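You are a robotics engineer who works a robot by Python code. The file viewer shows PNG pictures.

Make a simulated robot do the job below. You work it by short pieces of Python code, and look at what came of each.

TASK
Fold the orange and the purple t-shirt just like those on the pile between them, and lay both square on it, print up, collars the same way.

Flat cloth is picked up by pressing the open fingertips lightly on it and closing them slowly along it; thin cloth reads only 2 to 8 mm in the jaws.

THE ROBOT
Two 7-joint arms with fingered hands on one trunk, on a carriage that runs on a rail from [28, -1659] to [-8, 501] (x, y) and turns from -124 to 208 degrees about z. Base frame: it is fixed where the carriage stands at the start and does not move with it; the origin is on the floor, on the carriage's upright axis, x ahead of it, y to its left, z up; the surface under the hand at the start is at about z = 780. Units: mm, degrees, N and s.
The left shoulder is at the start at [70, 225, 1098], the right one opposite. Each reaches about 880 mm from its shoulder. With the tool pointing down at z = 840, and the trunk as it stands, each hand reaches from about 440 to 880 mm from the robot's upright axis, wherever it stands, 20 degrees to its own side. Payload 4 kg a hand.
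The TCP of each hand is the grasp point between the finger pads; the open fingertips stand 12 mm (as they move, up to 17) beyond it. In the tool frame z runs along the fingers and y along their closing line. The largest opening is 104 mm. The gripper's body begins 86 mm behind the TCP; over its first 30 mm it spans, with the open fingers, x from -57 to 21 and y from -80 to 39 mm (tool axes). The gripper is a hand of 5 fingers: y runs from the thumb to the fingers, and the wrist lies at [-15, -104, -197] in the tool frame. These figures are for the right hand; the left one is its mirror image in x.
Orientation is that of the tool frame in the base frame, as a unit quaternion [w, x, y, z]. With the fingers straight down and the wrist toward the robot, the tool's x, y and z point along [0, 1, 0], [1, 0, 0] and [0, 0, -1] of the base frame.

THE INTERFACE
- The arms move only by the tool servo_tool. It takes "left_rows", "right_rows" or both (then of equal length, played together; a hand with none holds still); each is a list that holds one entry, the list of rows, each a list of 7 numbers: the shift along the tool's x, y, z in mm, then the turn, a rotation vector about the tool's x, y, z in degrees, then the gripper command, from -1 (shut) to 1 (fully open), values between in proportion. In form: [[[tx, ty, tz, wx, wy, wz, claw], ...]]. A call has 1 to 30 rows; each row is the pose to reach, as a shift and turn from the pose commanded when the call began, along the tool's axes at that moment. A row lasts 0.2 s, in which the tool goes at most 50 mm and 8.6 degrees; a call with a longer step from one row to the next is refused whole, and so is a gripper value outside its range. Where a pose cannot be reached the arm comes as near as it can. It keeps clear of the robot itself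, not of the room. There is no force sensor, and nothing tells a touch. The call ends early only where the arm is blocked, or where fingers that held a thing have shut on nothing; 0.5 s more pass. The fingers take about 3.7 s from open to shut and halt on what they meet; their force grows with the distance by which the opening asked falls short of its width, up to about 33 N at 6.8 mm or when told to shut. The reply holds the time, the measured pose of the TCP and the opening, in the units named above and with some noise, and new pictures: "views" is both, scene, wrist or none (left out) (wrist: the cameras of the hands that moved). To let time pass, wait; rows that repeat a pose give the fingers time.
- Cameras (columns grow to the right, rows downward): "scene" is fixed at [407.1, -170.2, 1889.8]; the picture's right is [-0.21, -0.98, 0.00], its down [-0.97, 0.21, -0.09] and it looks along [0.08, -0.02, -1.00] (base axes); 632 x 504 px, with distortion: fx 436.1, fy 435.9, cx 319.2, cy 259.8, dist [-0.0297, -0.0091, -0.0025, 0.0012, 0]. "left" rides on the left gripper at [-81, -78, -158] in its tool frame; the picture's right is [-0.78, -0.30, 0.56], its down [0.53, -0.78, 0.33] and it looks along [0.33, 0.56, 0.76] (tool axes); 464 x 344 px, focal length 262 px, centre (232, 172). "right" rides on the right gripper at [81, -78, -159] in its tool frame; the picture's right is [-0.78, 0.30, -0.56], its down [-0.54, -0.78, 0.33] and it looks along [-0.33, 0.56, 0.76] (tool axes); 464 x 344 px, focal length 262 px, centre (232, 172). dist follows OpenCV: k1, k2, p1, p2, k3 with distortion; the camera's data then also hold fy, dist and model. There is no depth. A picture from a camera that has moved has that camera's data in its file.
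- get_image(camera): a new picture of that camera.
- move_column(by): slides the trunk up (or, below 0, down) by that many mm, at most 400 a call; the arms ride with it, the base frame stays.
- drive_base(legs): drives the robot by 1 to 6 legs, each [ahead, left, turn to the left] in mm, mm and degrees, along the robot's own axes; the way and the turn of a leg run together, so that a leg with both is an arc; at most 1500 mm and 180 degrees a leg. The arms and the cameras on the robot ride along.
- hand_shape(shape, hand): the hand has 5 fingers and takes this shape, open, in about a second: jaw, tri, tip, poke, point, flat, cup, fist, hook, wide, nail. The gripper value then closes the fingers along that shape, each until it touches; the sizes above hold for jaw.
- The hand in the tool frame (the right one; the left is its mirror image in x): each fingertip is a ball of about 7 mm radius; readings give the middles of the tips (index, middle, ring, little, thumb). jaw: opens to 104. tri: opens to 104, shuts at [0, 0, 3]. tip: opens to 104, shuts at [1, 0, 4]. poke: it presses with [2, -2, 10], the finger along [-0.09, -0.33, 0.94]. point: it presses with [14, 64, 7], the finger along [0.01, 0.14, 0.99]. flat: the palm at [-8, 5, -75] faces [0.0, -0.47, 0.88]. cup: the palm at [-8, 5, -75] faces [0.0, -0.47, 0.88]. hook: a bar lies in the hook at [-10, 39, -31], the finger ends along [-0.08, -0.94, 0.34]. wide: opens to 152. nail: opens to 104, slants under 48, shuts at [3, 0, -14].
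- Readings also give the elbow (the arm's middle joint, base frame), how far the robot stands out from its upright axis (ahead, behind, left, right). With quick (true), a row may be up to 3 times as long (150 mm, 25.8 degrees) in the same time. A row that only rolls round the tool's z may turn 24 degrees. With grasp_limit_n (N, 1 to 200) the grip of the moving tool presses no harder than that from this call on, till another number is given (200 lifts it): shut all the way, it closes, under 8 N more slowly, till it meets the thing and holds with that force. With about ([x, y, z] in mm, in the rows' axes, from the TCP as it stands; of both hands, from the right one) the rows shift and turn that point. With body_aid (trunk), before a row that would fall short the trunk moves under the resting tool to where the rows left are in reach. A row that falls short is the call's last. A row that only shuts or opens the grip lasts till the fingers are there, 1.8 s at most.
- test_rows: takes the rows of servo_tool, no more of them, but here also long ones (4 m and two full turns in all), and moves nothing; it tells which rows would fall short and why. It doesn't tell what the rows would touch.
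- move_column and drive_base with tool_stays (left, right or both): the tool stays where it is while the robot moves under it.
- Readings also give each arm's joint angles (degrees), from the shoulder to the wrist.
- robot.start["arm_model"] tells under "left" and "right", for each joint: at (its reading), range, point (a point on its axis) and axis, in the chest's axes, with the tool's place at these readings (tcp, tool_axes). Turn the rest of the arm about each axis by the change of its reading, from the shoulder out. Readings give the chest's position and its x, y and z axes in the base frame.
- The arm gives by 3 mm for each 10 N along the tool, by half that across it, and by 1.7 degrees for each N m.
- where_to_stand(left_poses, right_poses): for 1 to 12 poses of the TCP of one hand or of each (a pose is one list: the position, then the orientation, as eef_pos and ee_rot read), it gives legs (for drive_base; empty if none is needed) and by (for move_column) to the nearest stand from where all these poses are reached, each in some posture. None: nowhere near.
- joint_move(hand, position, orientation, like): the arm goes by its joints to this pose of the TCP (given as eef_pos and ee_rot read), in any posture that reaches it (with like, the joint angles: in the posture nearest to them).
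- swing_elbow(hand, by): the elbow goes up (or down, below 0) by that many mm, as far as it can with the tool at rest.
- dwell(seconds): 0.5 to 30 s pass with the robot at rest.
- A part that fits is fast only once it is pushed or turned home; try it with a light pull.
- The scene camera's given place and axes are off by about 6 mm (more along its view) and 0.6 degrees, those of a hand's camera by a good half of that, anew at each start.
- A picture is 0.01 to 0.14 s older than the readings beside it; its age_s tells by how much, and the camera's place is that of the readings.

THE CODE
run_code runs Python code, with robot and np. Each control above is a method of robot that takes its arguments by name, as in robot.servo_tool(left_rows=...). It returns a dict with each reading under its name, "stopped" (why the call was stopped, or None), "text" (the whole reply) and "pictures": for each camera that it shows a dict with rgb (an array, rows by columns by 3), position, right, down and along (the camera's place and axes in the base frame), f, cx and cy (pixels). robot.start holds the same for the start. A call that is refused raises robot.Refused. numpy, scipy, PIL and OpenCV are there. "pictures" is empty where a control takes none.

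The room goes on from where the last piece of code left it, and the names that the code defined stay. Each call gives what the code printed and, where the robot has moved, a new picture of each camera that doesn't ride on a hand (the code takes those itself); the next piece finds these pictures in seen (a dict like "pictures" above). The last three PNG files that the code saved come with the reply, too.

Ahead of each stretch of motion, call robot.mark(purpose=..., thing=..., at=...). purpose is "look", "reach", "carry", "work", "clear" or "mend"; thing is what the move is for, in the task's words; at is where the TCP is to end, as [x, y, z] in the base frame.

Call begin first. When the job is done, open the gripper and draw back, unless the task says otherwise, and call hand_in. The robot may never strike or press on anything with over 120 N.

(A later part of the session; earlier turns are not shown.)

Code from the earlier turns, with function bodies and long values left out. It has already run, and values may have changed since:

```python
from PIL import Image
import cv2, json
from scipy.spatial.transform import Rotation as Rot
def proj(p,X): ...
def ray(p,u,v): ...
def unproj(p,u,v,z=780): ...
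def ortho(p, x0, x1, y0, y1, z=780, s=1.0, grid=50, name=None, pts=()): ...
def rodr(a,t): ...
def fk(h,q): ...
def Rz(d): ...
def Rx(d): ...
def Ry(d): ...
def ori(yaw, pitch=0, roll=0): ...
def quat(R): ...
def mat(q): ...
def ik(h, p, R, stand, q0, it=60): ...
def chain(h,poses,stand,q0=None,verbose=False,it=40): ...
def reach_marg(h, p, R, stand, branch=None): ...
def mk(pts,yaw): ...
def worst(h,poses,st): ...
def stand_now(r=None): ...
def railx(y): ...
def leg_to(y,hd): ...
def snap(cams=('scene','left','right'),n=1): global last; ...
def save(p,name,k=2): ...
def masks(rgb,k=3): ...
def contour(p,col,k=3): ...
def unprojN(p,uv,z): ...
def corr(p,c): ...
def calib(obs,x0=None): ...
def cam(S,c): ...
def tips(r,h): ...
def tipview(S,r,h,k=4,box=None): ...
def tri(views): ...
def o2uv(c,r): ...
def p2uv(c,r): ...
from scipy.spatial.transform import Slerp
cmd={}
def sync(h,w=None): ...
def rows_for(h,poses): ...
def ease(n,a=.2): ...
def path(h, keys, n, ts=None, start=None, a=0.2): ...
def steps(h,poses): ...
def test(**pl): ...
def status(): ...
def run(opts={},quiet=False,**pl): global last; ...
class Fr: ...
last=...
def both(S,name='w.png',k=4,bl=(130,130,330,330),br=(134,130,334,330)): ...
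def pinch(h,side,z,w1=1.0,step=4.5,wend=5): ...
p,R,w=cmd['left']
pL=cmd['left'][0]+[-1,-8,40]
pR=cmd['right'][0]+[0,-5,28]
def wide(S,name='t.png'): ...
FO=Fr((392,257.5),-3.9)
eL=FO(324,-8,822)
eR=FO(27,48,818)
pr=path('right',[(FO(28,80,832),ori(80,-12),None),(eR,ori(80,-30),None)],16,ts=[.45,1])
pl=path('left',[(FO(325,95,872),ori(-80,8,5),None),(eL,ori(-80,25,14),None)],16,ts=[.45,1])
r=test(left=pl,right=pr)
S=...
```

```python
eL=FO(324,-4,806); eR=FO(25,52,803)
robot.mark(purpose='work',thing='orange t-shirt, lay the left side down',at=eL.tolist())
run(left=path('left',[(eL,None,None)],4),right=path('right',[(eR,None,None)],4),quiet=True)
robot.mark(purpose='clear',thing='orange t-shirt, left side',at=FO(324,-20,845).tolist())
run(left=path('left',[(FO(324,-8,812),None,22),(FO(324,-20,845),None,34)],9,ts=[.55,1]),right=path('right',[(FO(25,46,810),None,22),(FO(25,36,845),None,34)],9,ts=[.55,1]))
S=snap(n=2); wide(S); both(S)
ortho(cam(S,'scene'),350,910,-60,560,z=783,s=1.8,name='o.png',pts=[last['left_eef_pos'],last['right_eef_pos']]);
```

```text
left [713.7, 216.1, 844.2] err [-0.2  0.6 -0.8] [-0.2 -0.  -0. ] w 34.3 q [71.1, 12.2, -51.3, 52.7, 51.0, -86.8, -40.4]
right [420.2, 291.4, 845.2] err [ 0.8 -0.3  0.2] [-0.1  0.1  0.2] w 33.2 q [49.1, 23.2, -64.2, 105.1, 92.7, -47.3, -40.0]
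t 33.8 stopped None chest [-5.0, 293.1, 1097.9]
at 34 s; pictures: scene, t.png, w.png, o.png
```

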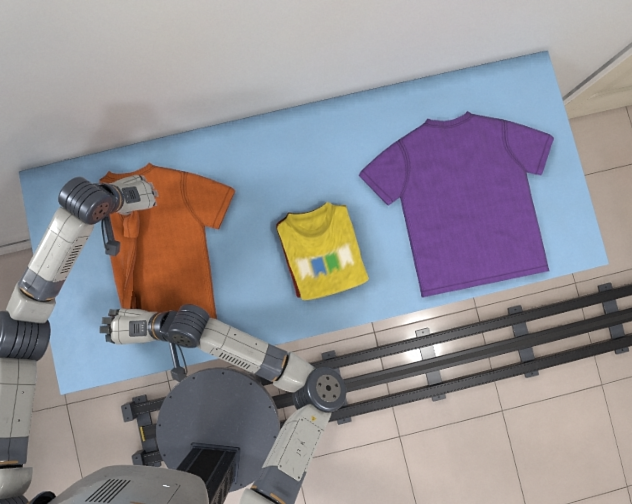

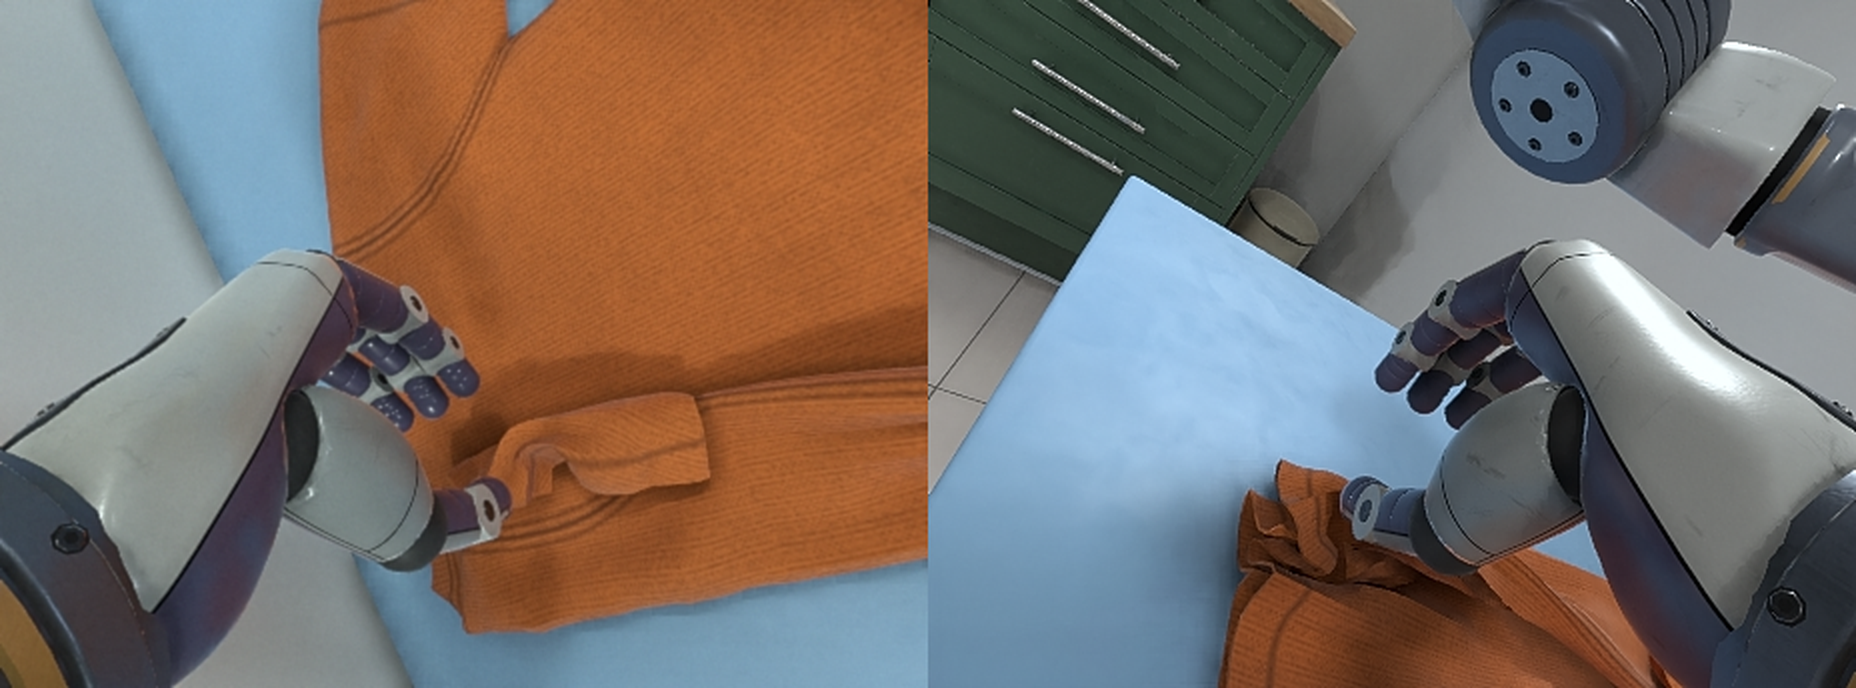

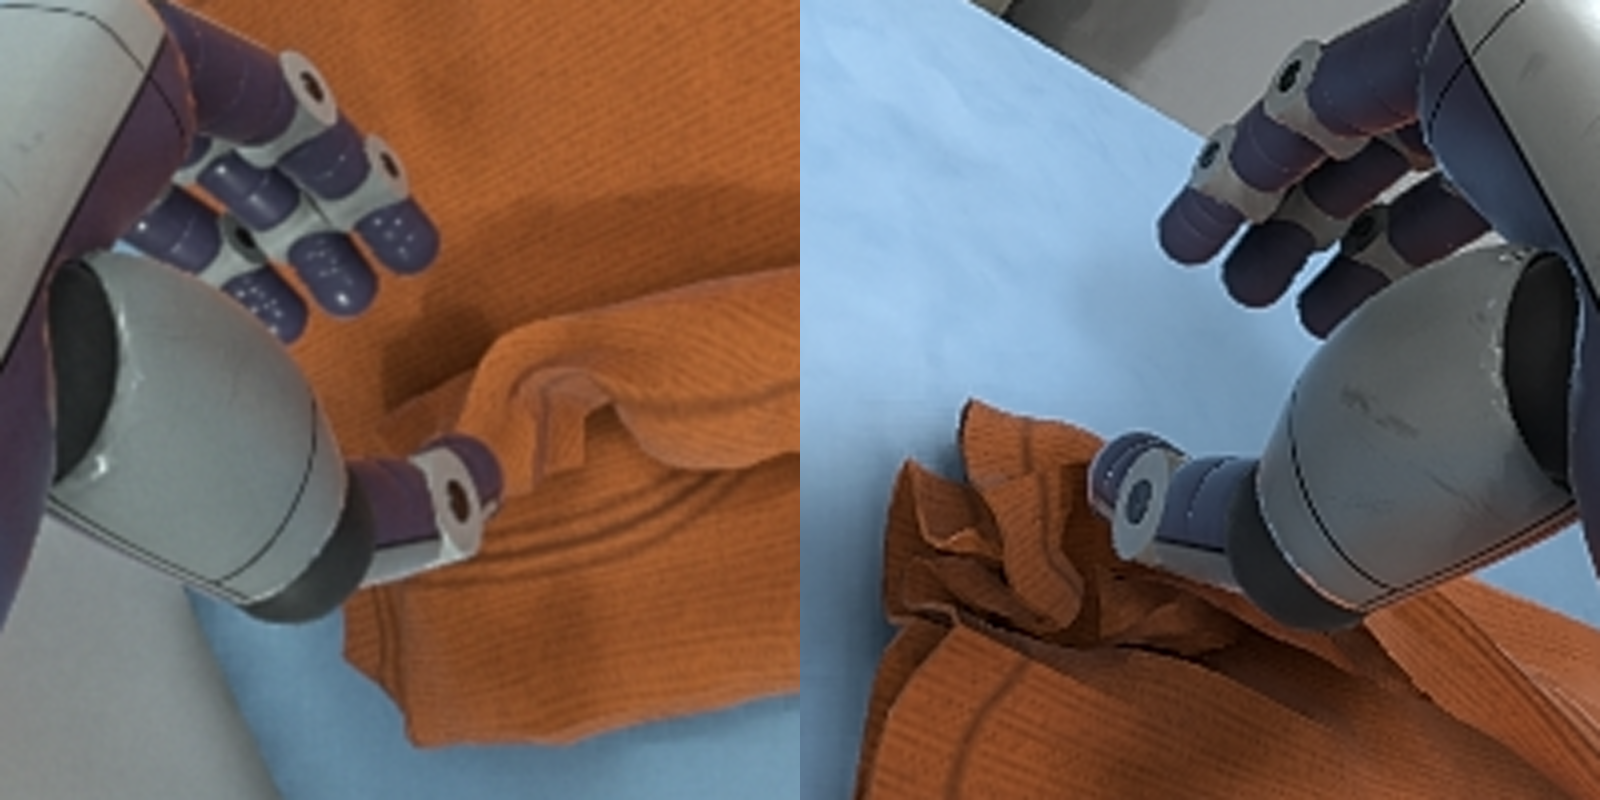

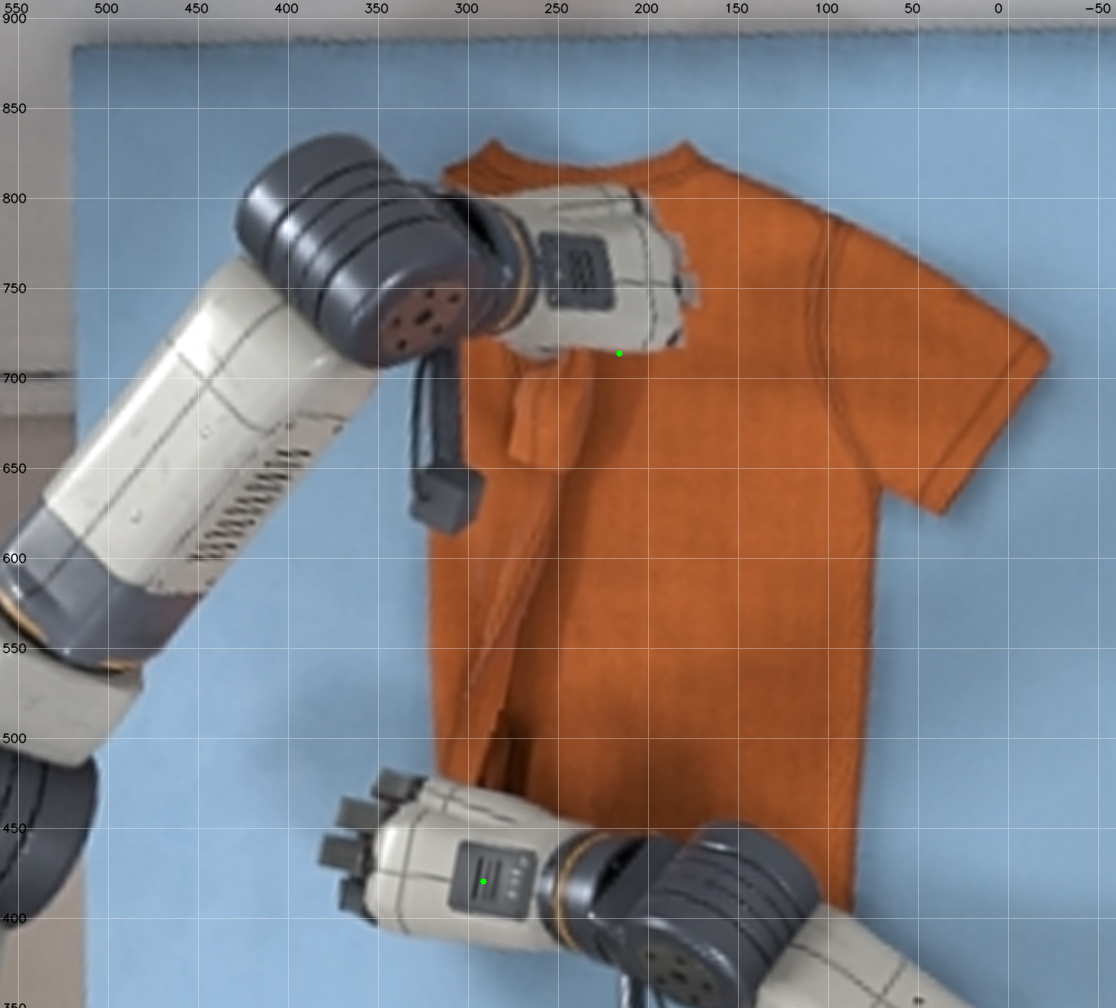

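```python
SA=S
eL=FO(335,20,850); eR=FO(20,62,850)
robot.mark(purpose='mend',thing='orange t-shirt, take cuff and hem corner by the edge',at=eL.tolist())
run(left=path('left',[(eL,ori(-85,0,8),None)],6),right=path('right',[(eR,ori(85,-2),None)],6))
S=snap(n=3); SB=S; wide(S)
def crop(p,box,k,grid=10):
    im=cv2.resize(p['rgb'][box[1]:box[3],box[0]:box[2]],None,fx=k,fy=k,interpolation=cv2.INTER_CUBIC)
    im=(255*(im/255.)**.8).astype(np.uint8)
    for u in range((box[0]//20+1)*20,box[2],20): cv2.putText(im,str(u),(int((u-box[0]+.5)*k)-12,12),0,.45,(255,255,255),1,cv2.LINE_AA); cv2.line(im,(int((u-box[0]+.5)*k),14),(int((u-box[0]+.5)*k),24),(255,255,255))
    for v in range((box[1]//20+1)*20,box[3],20): cv2.putText(im,str(v),(12,int((v-box[1]+.5)*k)+5),0,.45,(255,255,255),1,cv2.LINE_AA); cv2.line(im,(0,int((v-box[1]+.5)*k)),(10,int((v-box[1]+.5)*k)),(255,255,255))
    return im
Image.fromarray(np.hstack([crop(SA['right'],(130,190,260,330),6),crop(SB['right'],(130,190,260,330),6)])).save('a.png')
Image.fromarray(np.hstack([crop(SA['left'],(200,170,370,330),5),crop(SB['left'],(200,170,370,330),5)])).save('b.png')
```

```text
left [727.9, 255.9, 849.8] err [ 0.3  1.2 -0.2] [-0.2 -0.3  0. ] w 34.3 q [62.0, 24.3, -37.0, 60.2, 69.7, -77.5, -52.4]
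right [416.6, 317.5, 849.9] err [ 0.4 -0.5 -0.1] [ 0.2 -0.   0.1] w 33.2 q [68.2, 9.9, -75.7, 99.6, 82.5, -65.9, -19.4]
t 35.5 stopped None chest [-5.1, 292.9, 1098.4]
at 36 s; pictures: scene, t.png, a.png, b.png
```

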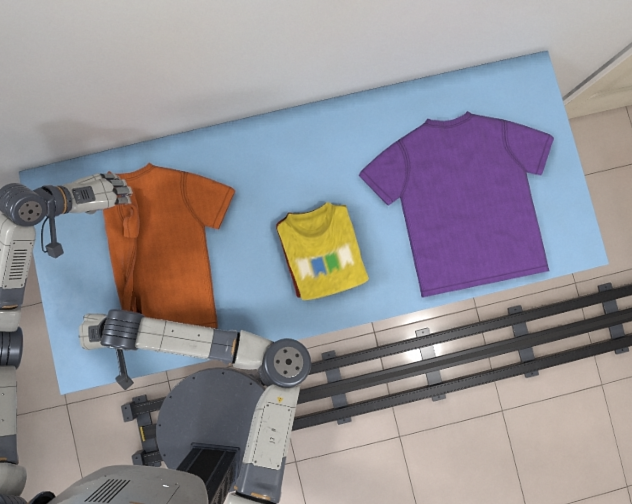

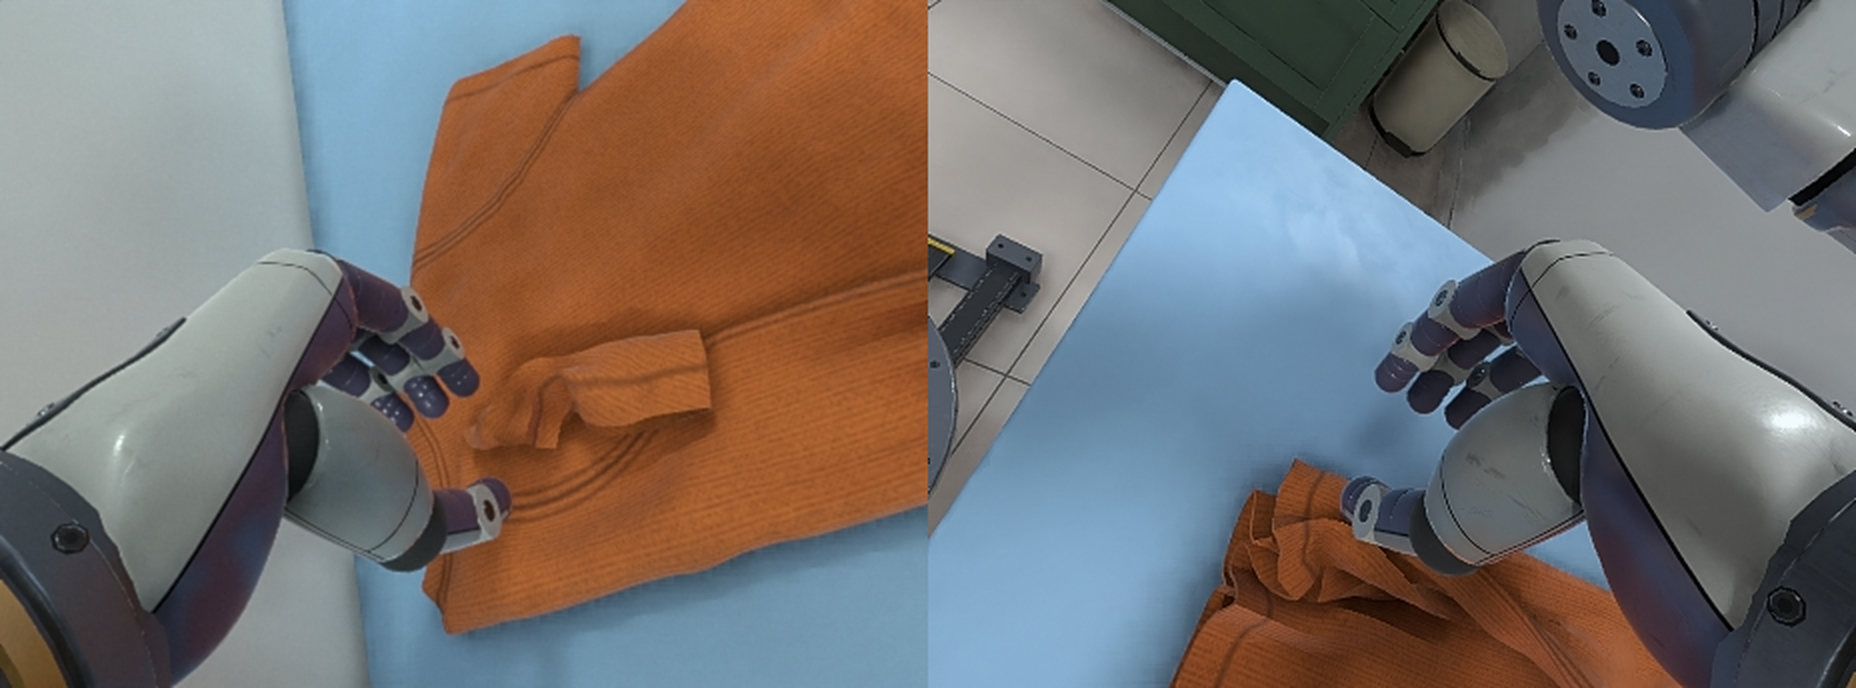

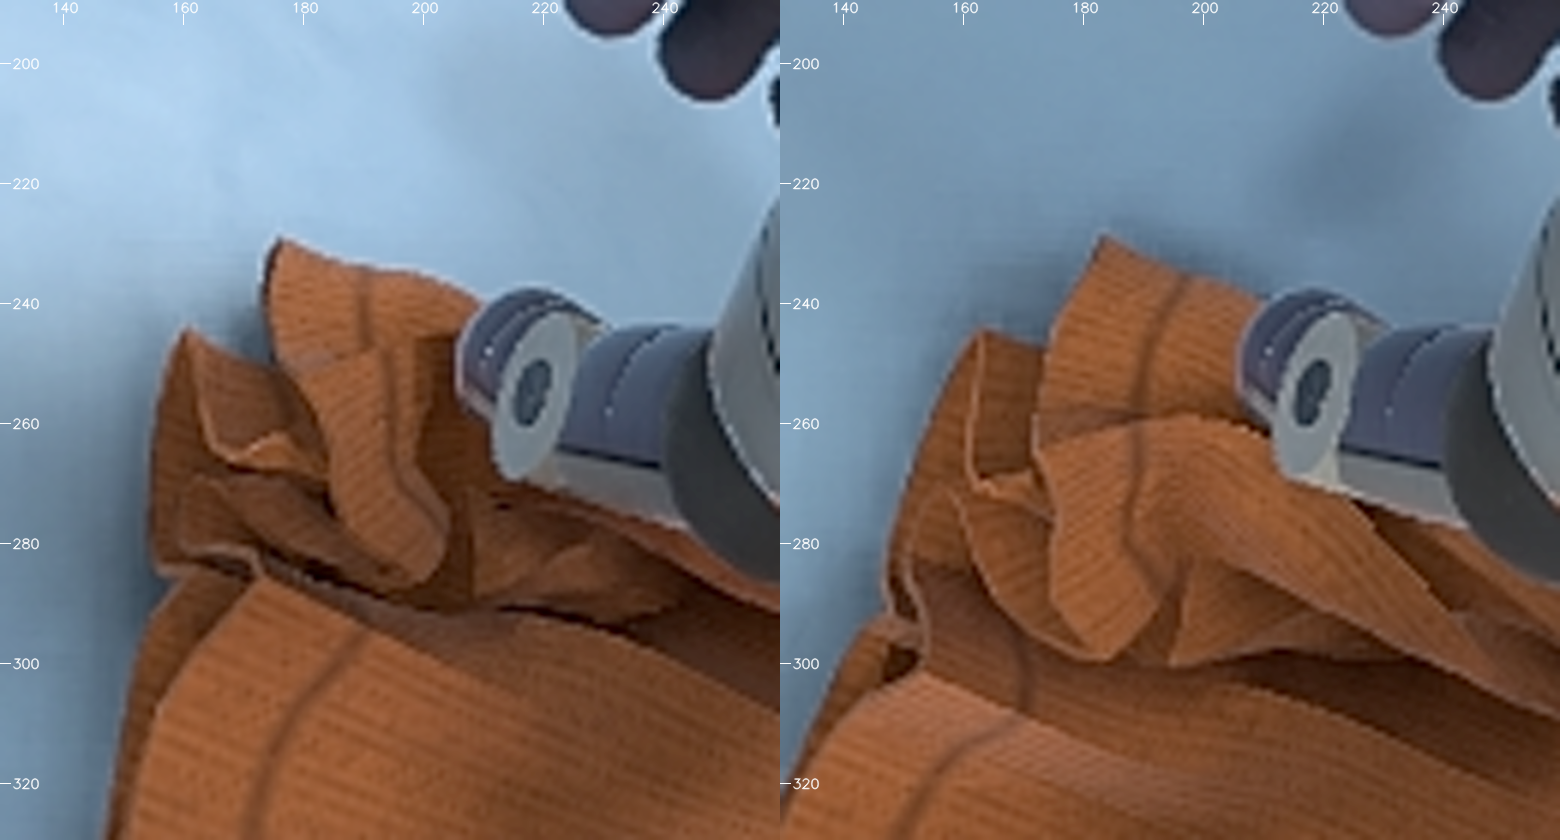

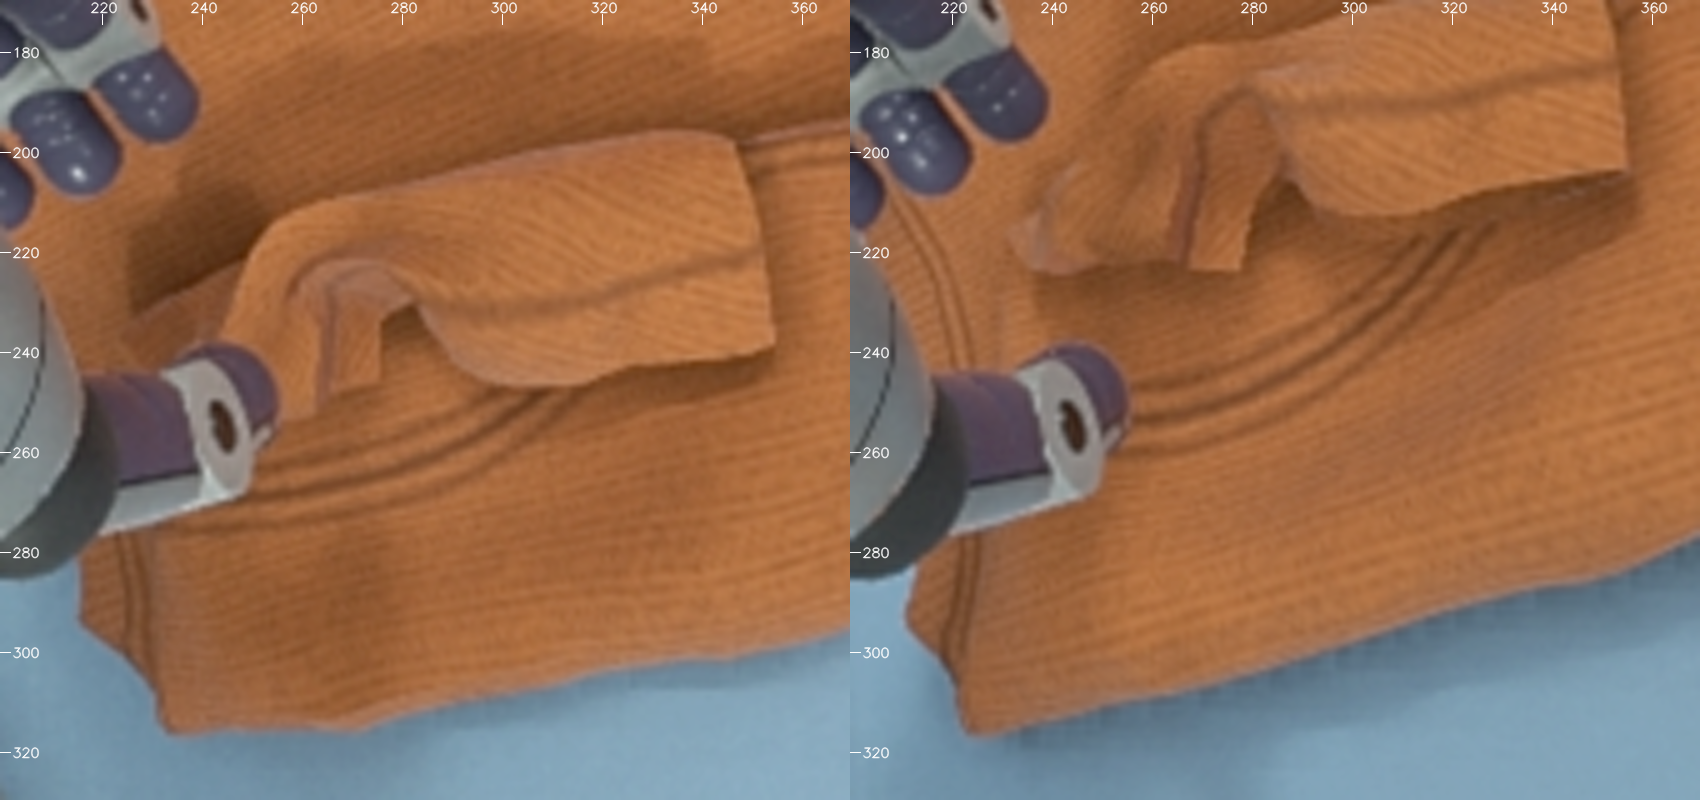

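```python
def tri2(h,a,b,A=None,B=None):
    A=cam(A or SA,h);B=cam(B or SB,h); p=tri([(A,a),(B,b)]); e=np.linalg.norm(proj(A,p)[0]-a)+np.linalg.norm(proj(B,p)[0]-b)
    return np.round(p,1),round(e,1)
for n,a,b in [('hem corner',(176.3,229),(183.3,228.5)),('seam on edge',(190,234),(197.5,235.3)),('valley',(176.5,250),(172.5,264)),('fold corner',(160.5,244.2),(163,244.5)),('loop',(198,287),(183,299.5)),('kink',(172.5,286),(153,302))]:
    print(n,tri2('right',a,b))
for n,a,b in [('lower cuff corner',(354,238),(355,203.5)),('notch',(282,230),(286,203.5)),('tip',(275.5,246),(277.5,223.5)),('seam end',(264,248),(266,222)),('shoulder',(233,316.5),(224.5,317)),('collar',(215.5,293),(210.5,293)),('cuff bulge',(300,246),(300,212))]:
    print(n,tri2('left',a,b))
ortho(cam(S,'scene'),350,910,-60,560,z=783,s=1.8,name='o.png',pts=[last['left_eef_pos'],last['right_eef_pos']]);
```

```text
hem corner (array([405.2, 314.6, 789.7]), np.float64(1.3))
seam on edge (array([419.3, 314. , 790.5]), np.float64(0.1))
valley (array([399.4, 281.1, 802.8]), np.float64(3.1))
fold corner (array([393.4, 296.2, 786.4]), np.float64(0.6))
loop (array([419.6, 260.2, 797.8]), np.float64(0.4))
kink (array([395.5, 252.4, 803.1]), np.float64(0.2))
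lower cuff corner (array([652.8, 271.4, 798.5]), np.float64(0.4))
notch (array([703.5, 246.1, 799.1]), np.float64(0.1))
tip (array([719.2, 257.4, 795.9]), np.float64(0.7))
seam end (array([725.9, 254. , 803.2]), np.float64(0.0))
shoulder (array([812.3, 313.2, 788.4]), np.float64(1.9))
collar (array([831. , 286.8, 781. ]), np.float64(0.6))
cuff bulge (array([691. , 261.6, 807.6]), np.float64(0.0))
at 36 s; pictures: o.png
```

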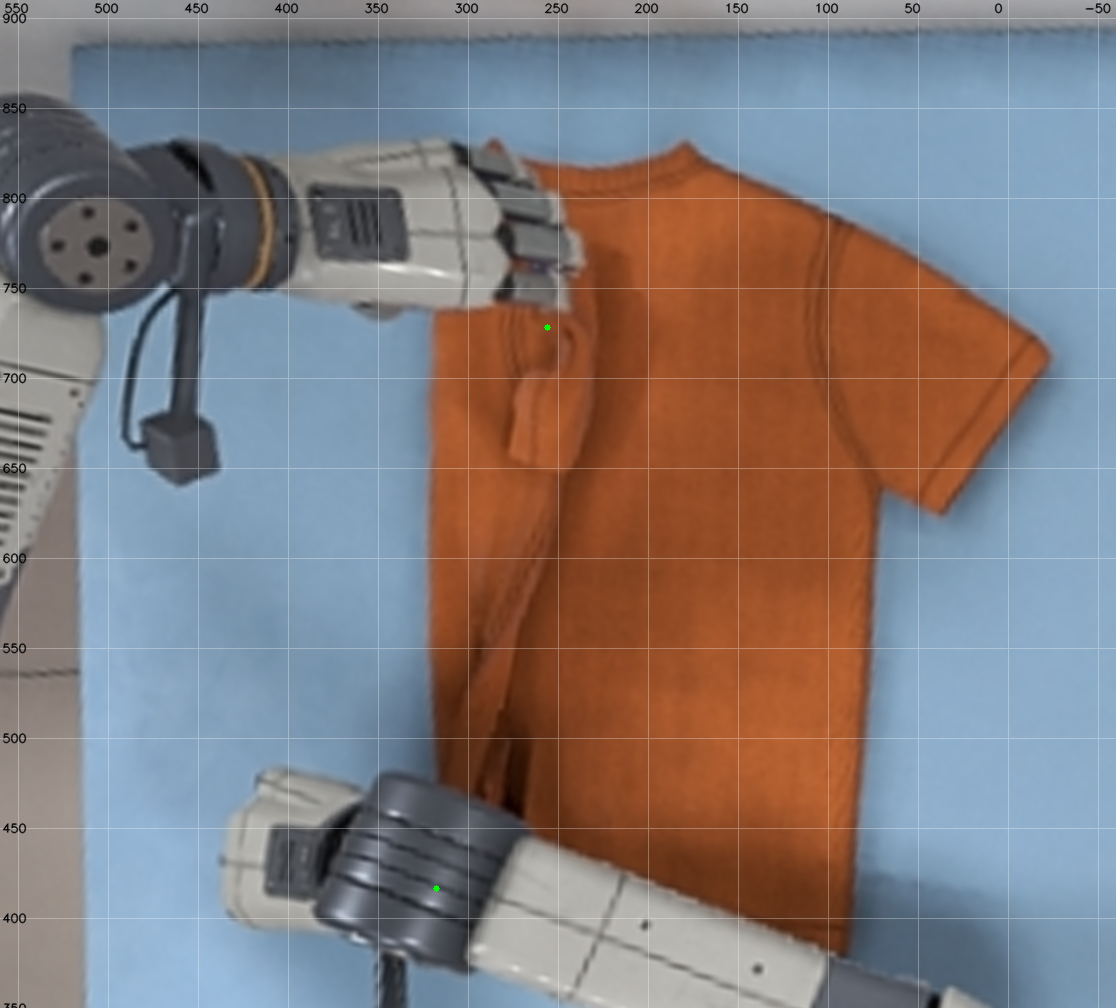

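```python
def dense(keys,n=3):
    out=[]
    for (p0,a0),(p1,a1) in zip(keys[:-1],keys[1:]):
        for t in np.arange(n)/n: out.append((np.array(p0)*(1-t)+np.array(p1)*t,ori(*(np.array(a0)*(1-t)+np.array(a1)*t))))
    return out+[(np.array(keys[-1][0]),ori(*keys[-1][1]))]
def chk(h,keys,st):
    D=dense(keys); e,m,q=reach_marg(h,D[0][0],D[0][1],st,'b'); 
    if q is None: return -999
    e,m=chain(h,D,st,q,it=25); return int(m) if e<1 else -int(e)
KL=[([732,250,805],(-85,-35,0)),([725,230,1110],(-80,-10,25)),([700,-85,800],(-70,15,15))]
KR=[([419,300,795],(85,25,0)),([415,250,1035],(80,-15,0)),([400,10,800],(80,-25,0))]
for hd in [-10,-18,-26]:
  for y in [100,170,240,293]:
    print(hd,y,[(z,chk('left',KL[:2],(0,y,hd,z)),chk('left',KL[1:],(0,y,hd,z)),chk('right',KR[:2],(0,y,hd,z)),chk('right',KR[1:],(0,y,hd,z))) for z in [1098,1180,1260]])
```

```text
-10 100 [(1098, -3, 10, -70, 22), (1180, -28, -7, -85, 23), (1260, -149, -32, -119, 25)]
-10 170 [(1098, 21, -72, 9, 24), (1180, -140, -85, 9, 27), (1260, -153, -93, 7, 31)]
-10 240 [(1098, 25, -132, 21, 24), (1180, -133, -126, 20, 25), (1260, -147, -182, 19, 29)]
-10 293 [(1098, 23, -175, 28, 25), (1180, -122, -169, 26, 26), (1260, -136, -229, 27, 27)]
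-18 100 [(1098, 25, 27, -188, 16), (1180, -164, 23, -203, 17), (1260, -176, -1, -233, 18)]
-18 170 [(1098, 31, -1, -34, 23), (1180, 14, -49, -42, 25), (1260, -31, -40, -68, 26)]
-18 240 [(1098, 34, -46, 12, 31), (1180, 22, -66, 11, 32), (1260, -180, -89, 10, 34)]
-18 293 [(1098, 36, -89, 20, 32), (1180, 21, -98, 20, 33), (1260, -170, -137, 18, 34)]
-26 100 [(1098, 26, 30, -279, 10), (1180, 20, 36, -294, 11), (1260, -197, 30, -318, 11)]
-26 170 [(1098, 31, 28, -142, 17), (1180, 32, 23, -152, 18), (1260, -209, -9, -178, 19)]
-26 240 [(1098, 32, -23, -4, 24), (1180, 38, -121, -7, 26), (1260, -7, -53, -27, 27)]
-26 293 [(1098, 33, -48, 11, 30), (1180, 39, -64, 10, 31), (1260, -7, -127, 9, 33)]
at 36 s; pictures: none, as the robot has not moved
```

```python
def tcp_for(R,w,which,pos):
    # TCP such that the thumb tip / the finger tips' centre line is at pos
    off=np.array([0,-(w+14)/2,3.3]) if which=='thumb' else np.array([0,(w+14)/2,4.2])
    return np.array(pos,float)-R@off
RL=ori(-85,-33,0); RR=ori(87,24,0)
pL=tcp_for(RL,24,'thumb',[731,272,797]); pR=tcp_for(RR,29,'fingers',[420,327,788.8])
print(pL,pR)
pl=path('left',[(pL+[0,2,22],RL,24),(pL,RL,24)],10,ts=[.7,1]); pr=path('right',[(pR+[0,3,22],RR,29),(pR,RR,29)],10,ts=[.7,1])
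r=test(left=pl,right=pr)
if 'short' not in r['text']:
    robot.mark(purpose='mend',thing='orange t-shirt, take cuff and hem corner by the edge',at=pL.tolist())
    run(left=pl,right=pr); print(np.round(tips(last,'left'),1),np.round(tips(last,'right'),1))
    S=snap(('left','right'),n=2); wide(S); both(S)
```

```text
[732.23215838 257.91636522 810.11575454] [419.06146278 309.09164302 801.38172875]
left steps (np.float64(8.7), np.float64(5.7))
right steps (np.float64(8.3), np.float64(4.4))
every row is in reach
left fingertips at the last pose, as now bent (base frame): [[728.0, 236.0, 820.0], [745.0, 238.0, 820.0], [762.0, 241.0, 822.0], [776.0, 248.0, 834.0], [731.0, 277.0, 795.0]]
right fingertips at the last pose, as now bent (base frame): [[415.0, 329.0, 788.0], [432.0, 328.0, 788.0], [449.0, 330.0, 791.0], [464.0, 335.0, 802.0], [418.0, 284.0, 809.0]]
left [732.4, 259.0, 810.1] err [ 0.2  1.1 -0. ] [-0.  -0.1  0. ] w 22.9 q [51.9, 21.6, -17.3, 43.9, 94.9, -74.0, -80.1]
right [419.1, 308.9, 801.5] err [ 0.  -0.2  0.1] [-0.1  0.2  0.3] w 29.0 q [77.0, -3.2, -88.9, 87.2, 80.5, -78.7, -15.0]
t 38.0 stopped None chest [-5.0, 292.9, 1098.1]
[[728.6 240.3 817.8]
 [745.5 241.5 817.3]
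 [760.  243.6 820. ]
 [775.9 251.3 831.8]
 [730.9 273.6 795.9]] [[413.7 327.4 790.2]
 [431.  326.  788.5]
 [448.  327.5 792.4]
 [464.1 334.7 801.6]
 [418.6 287.3 807.8]]
at 38 s; pictures: scene, t.png, w.png
```

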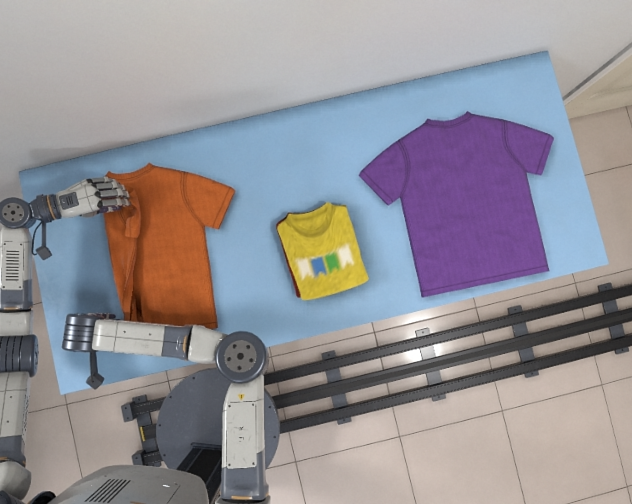

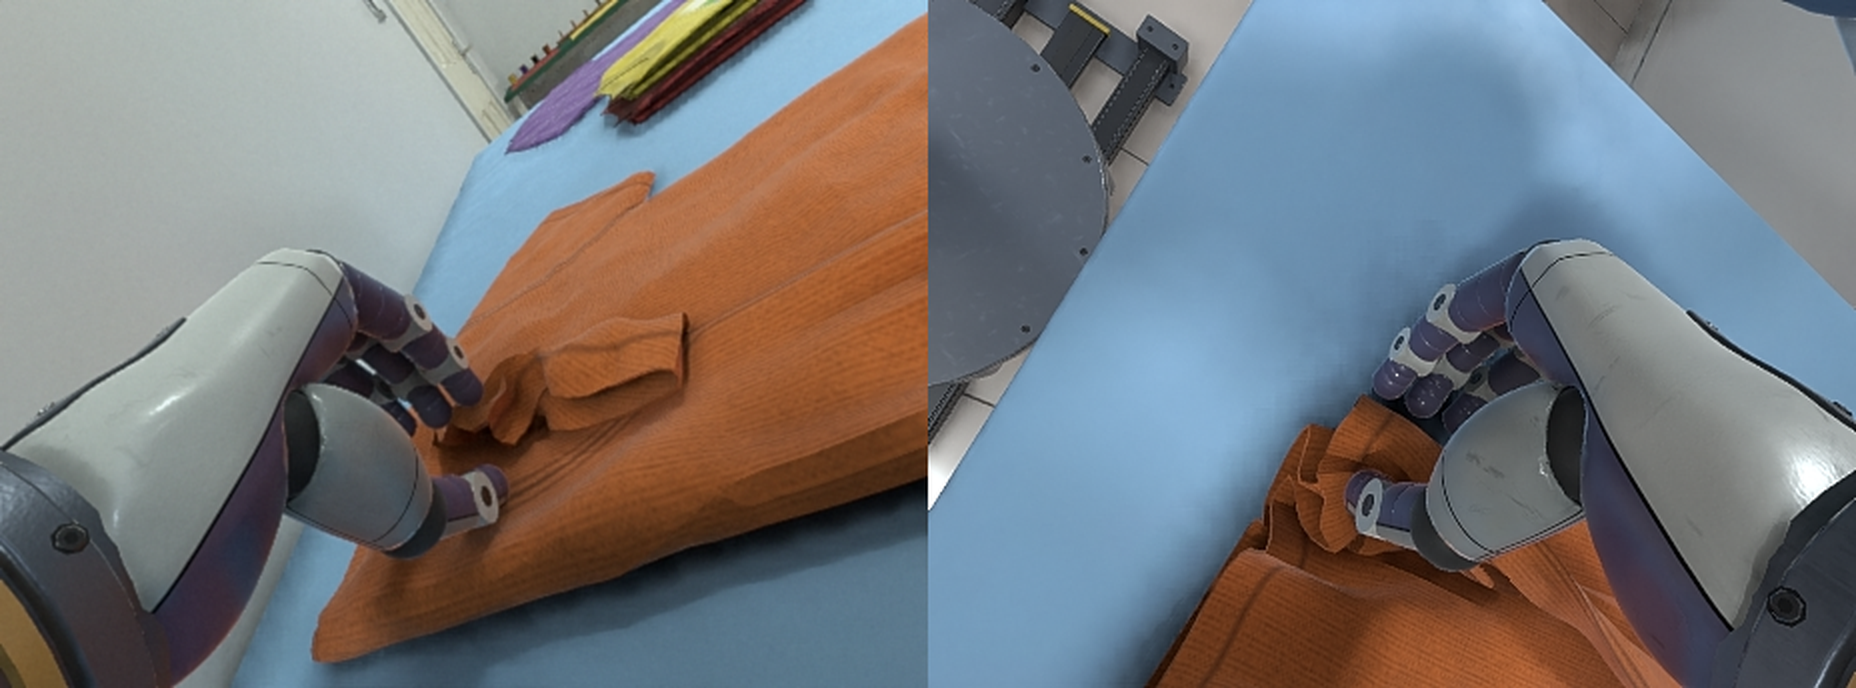

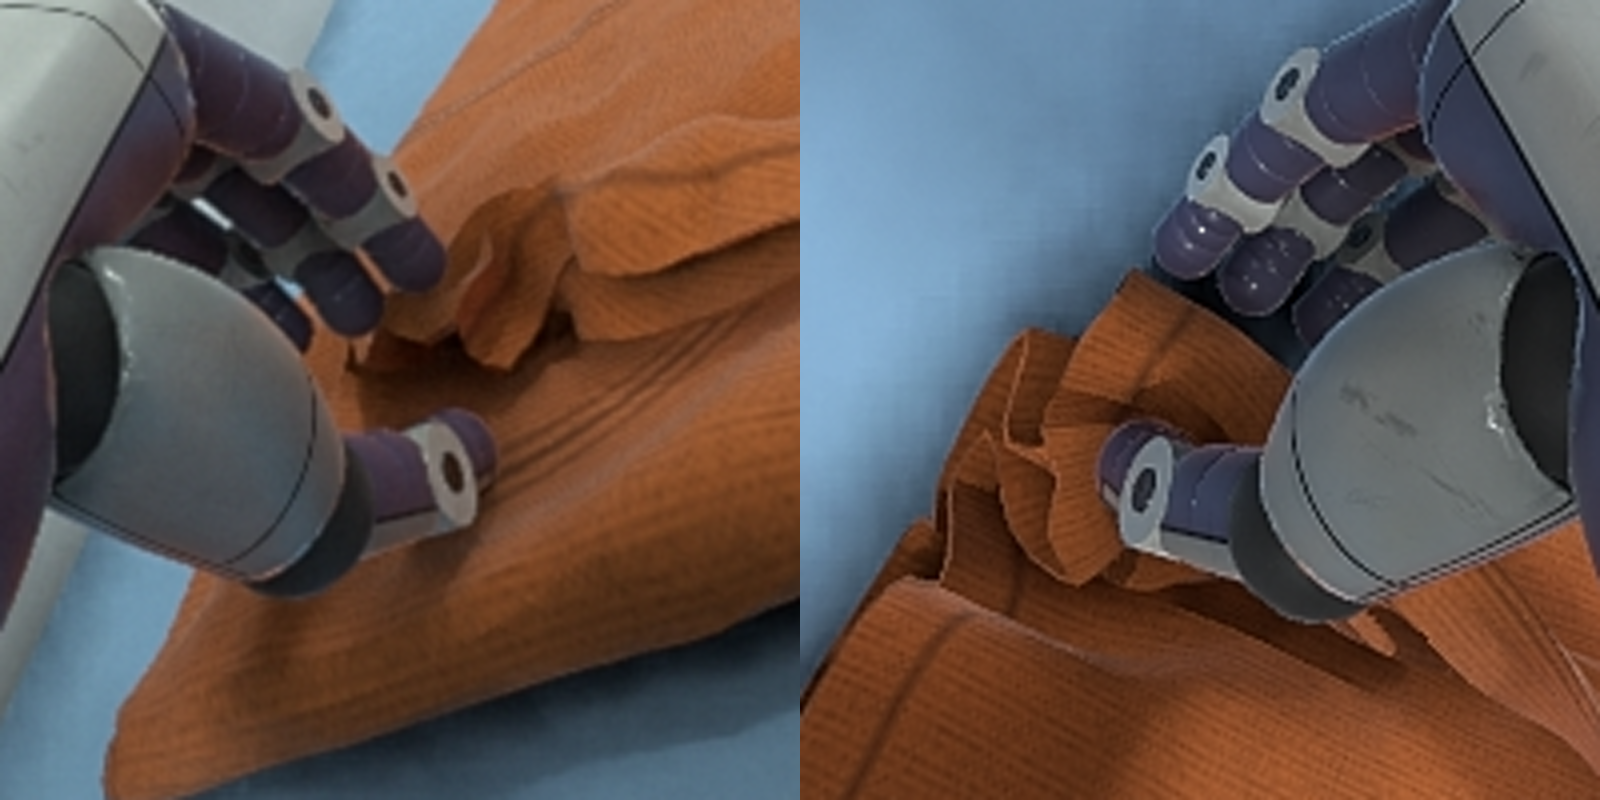

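```python
def scoop(h,which,p1,w1=1.0,n=6,R1=None):
    p,R,w=cmd[h]; R1=R if R1 is None else R1; off=np.array([0,-(w+14)/2,3.3]) if which=='thumb' else np.array([0,(w+14)/2,4.2]); p0=p+R@off; out=[]
    sl=Slerp([0,1],Rot.from_matrix([R,R1]))
    for t in np.arange(1,n+1)/n:
        ww=w+(w1-w)*t; tt=min(1,t*1.25); Rr=sl(t).as_matrix()
        out.append((tcp_for(Rr,max(ww,3),which,p0+(np.array(p1)-p0)*tt),Rr,ww))
    return out+[out[-1]]
robot.mark(purpose='mend',thing='orange t-shirt, take cuff and hem corner by the edge',at=[732,243,803])
run(left=scoop('left','thumb',[731,249,796.5]),right=scoop('right','fingers',[420,305,789]))
print(last['left_fingertips'],last['right_fingertips'])
S=snap(('left','right'),n=2); both(S)
```

```text
left [732.0, 244.7, 803.6] err [ 0.5  1.  -0.3] [-0.  -0.1 -0.1] w 0.0 q [52.2, 20.0, -17.6, 42.6, 94.2, -72.8, -80.8]
right [420.3, 298.3, 796.6] err [ 0.6 -0.7  0.3] [-0.1  0.2  0.1] w 4.4 q [76.6, -1.6, -89.1, 88.1, 80.2, -78.4, -15.7]
t 39.9 stopped None chest [-5.1, 293.0, 1098.1]
[[-7.4, 4.9, 3.9], [12.1, 1.0, 4.6], [27.7, 0.1, 1.0], [43.2, 2.0, -12.7], [0.2, -4.9, 4.2]] [[7.7, 8.7, 3.7], [-12.1, 9.7, 3.9], [-28.4, 4.7, 0.7], [-41.6, 6.1, -13.6], [-2.4, 1.4, -1.6]]
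at 40 s; pictures: scene, w.png
```

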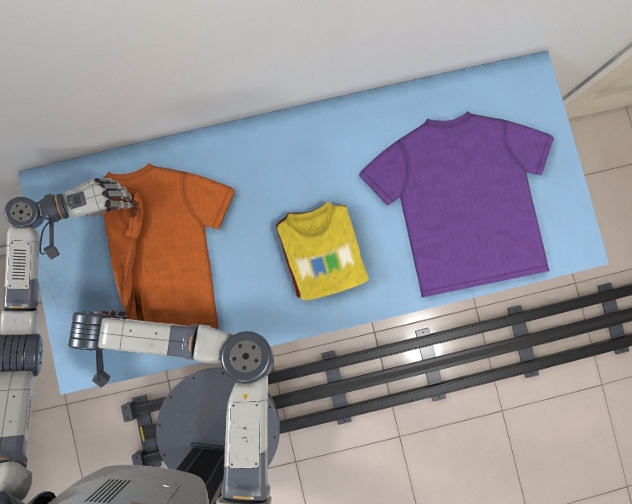

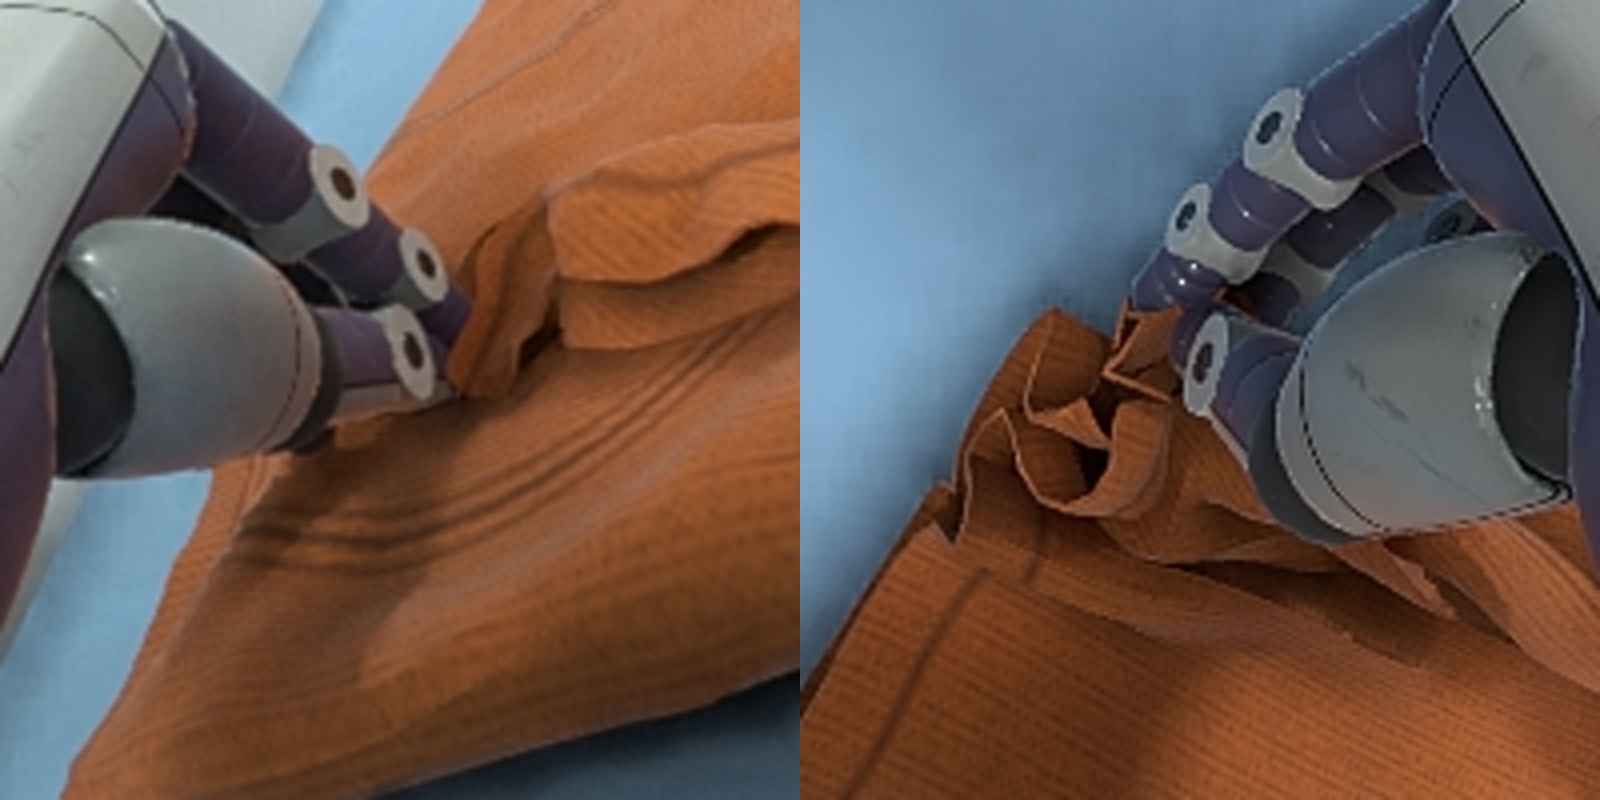

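```python
SA=S
p=cmd['left'][0]+[0,6,22]
robot.mark(purpose='mend',thing='orange t-shirt, left cuff',at=p.tolist())
run(left=path('left',[(p,None,None)],4))
print(last['left_fingertips'])
S=snap(('left',),n=3); SB=S
Image.fromarray(np.hstack([crop(SA['left'],(190,150,350,300),5),crop(SB['left'],(190,150,350,300),5)])).save('b.png')
```

```text
left [731.7, 251.0, 826.0] err [0.2 1.3 0.1] [-0.  -0.1 -0.1] w 0.0 q [52.3, 21.5, -17.4, 46.4, 93.9, -73.8, -77.2]
right [420.4, 298.4, 796.6] err [ 0.7 -0.6  0.3] [-0.1  0.2  0.3] w 0.2 q [76.6, -1.6, -89.1, 88.1, 80.2, -78.4, -15.8]
t 41.5 stopped None chest [-5.1, 293.0, 1098.1]
[[-8.2, 6.9, 6.0], [10.7, 1.4, 3.0], [27.8, 3.0, -1.1], [43.7, 4.4, -13.7], [-0.4, 2.0, 0.8]]
at 42 s; pictures: scene, b.png
```

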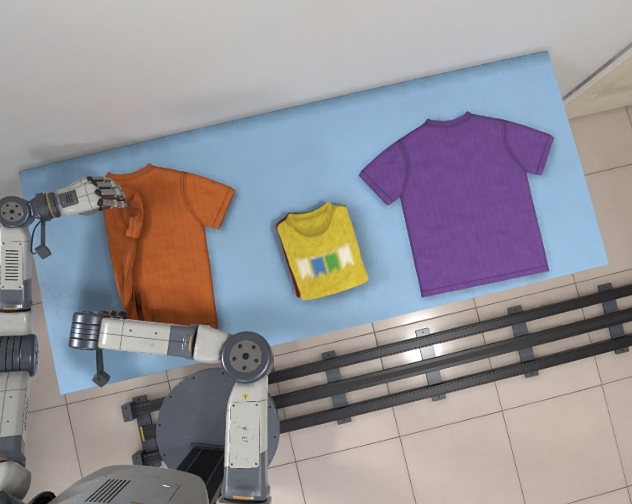

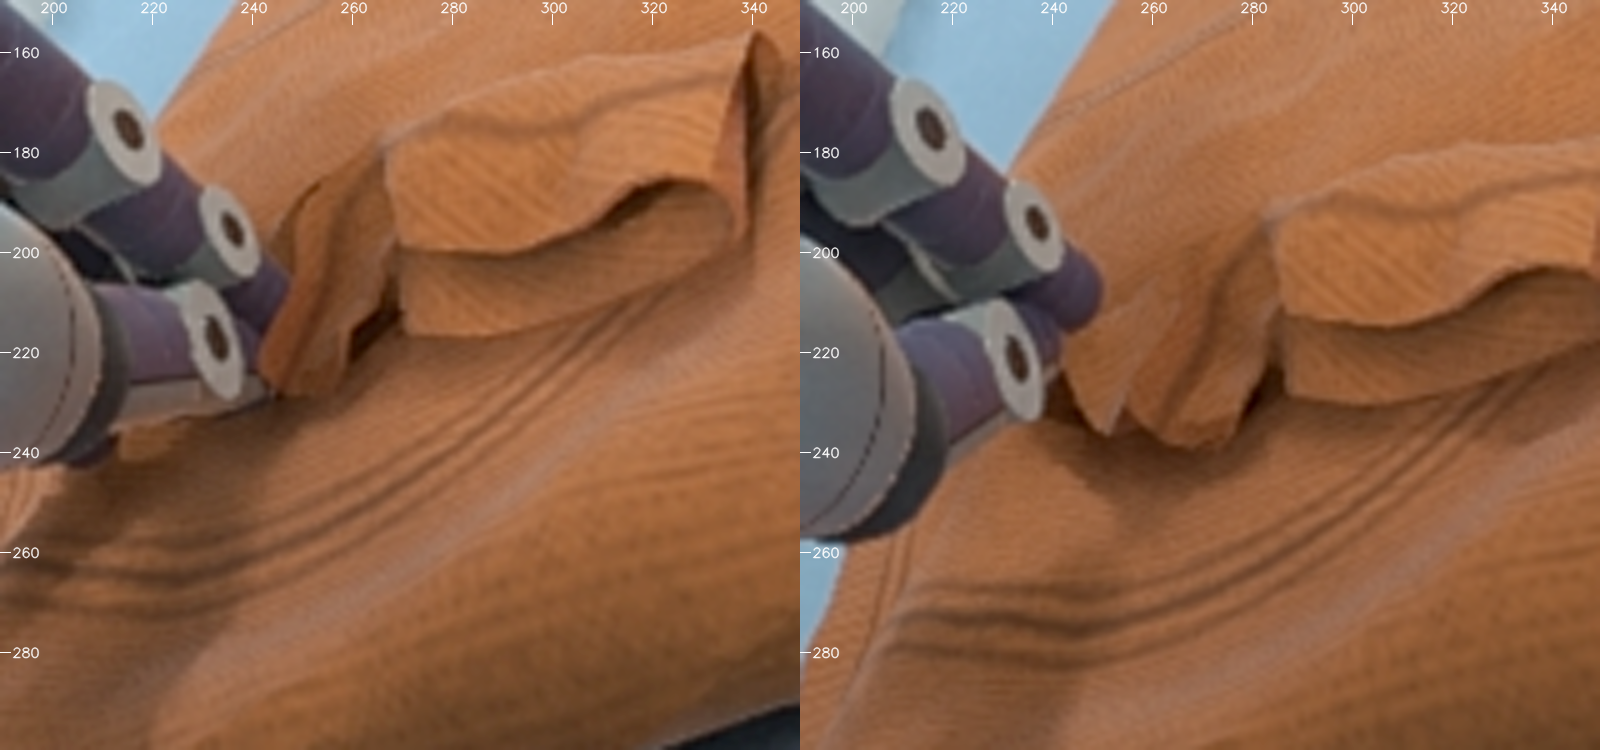

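```python
SA=S
RL=ori(-85,-10,0); pL=np.array([724,243,828.])
robot.mark(purpose='mend',thing='orange t-shirt, left cuff',at=pL.tolist())
run(left=path('left',[(pL,RL,38)],7))
S=snap(n=3); SB=S
Image.fromarray(np.hstack([crop(SA['left'],(210,150,370,300),5),crop(SB['left'],(210,150,370,300),5)])).save('b.png')
both(S)
```

```text
left [724.7, 243.8, 828.1] err [0.7 0.8 0.1] [-0.1  0.1  0.1] w 36.7 q [60.0, 21.3, -30.6, 50.5, 78.0, -77.1, -59.6]
right [420.3, 298.3, 796.7] err [ 0.6 -0.7  0.4] [-0.1  0.2  0.3] w 0.0 q [76.6, -1.6, -89.1, 88.0, 80.2, -78.4, -15.8]
t 43.6 stopped None chest [-5.1, 292.9, 1098.1]
at 44 s; pictures: scene, b.png, w.png
```

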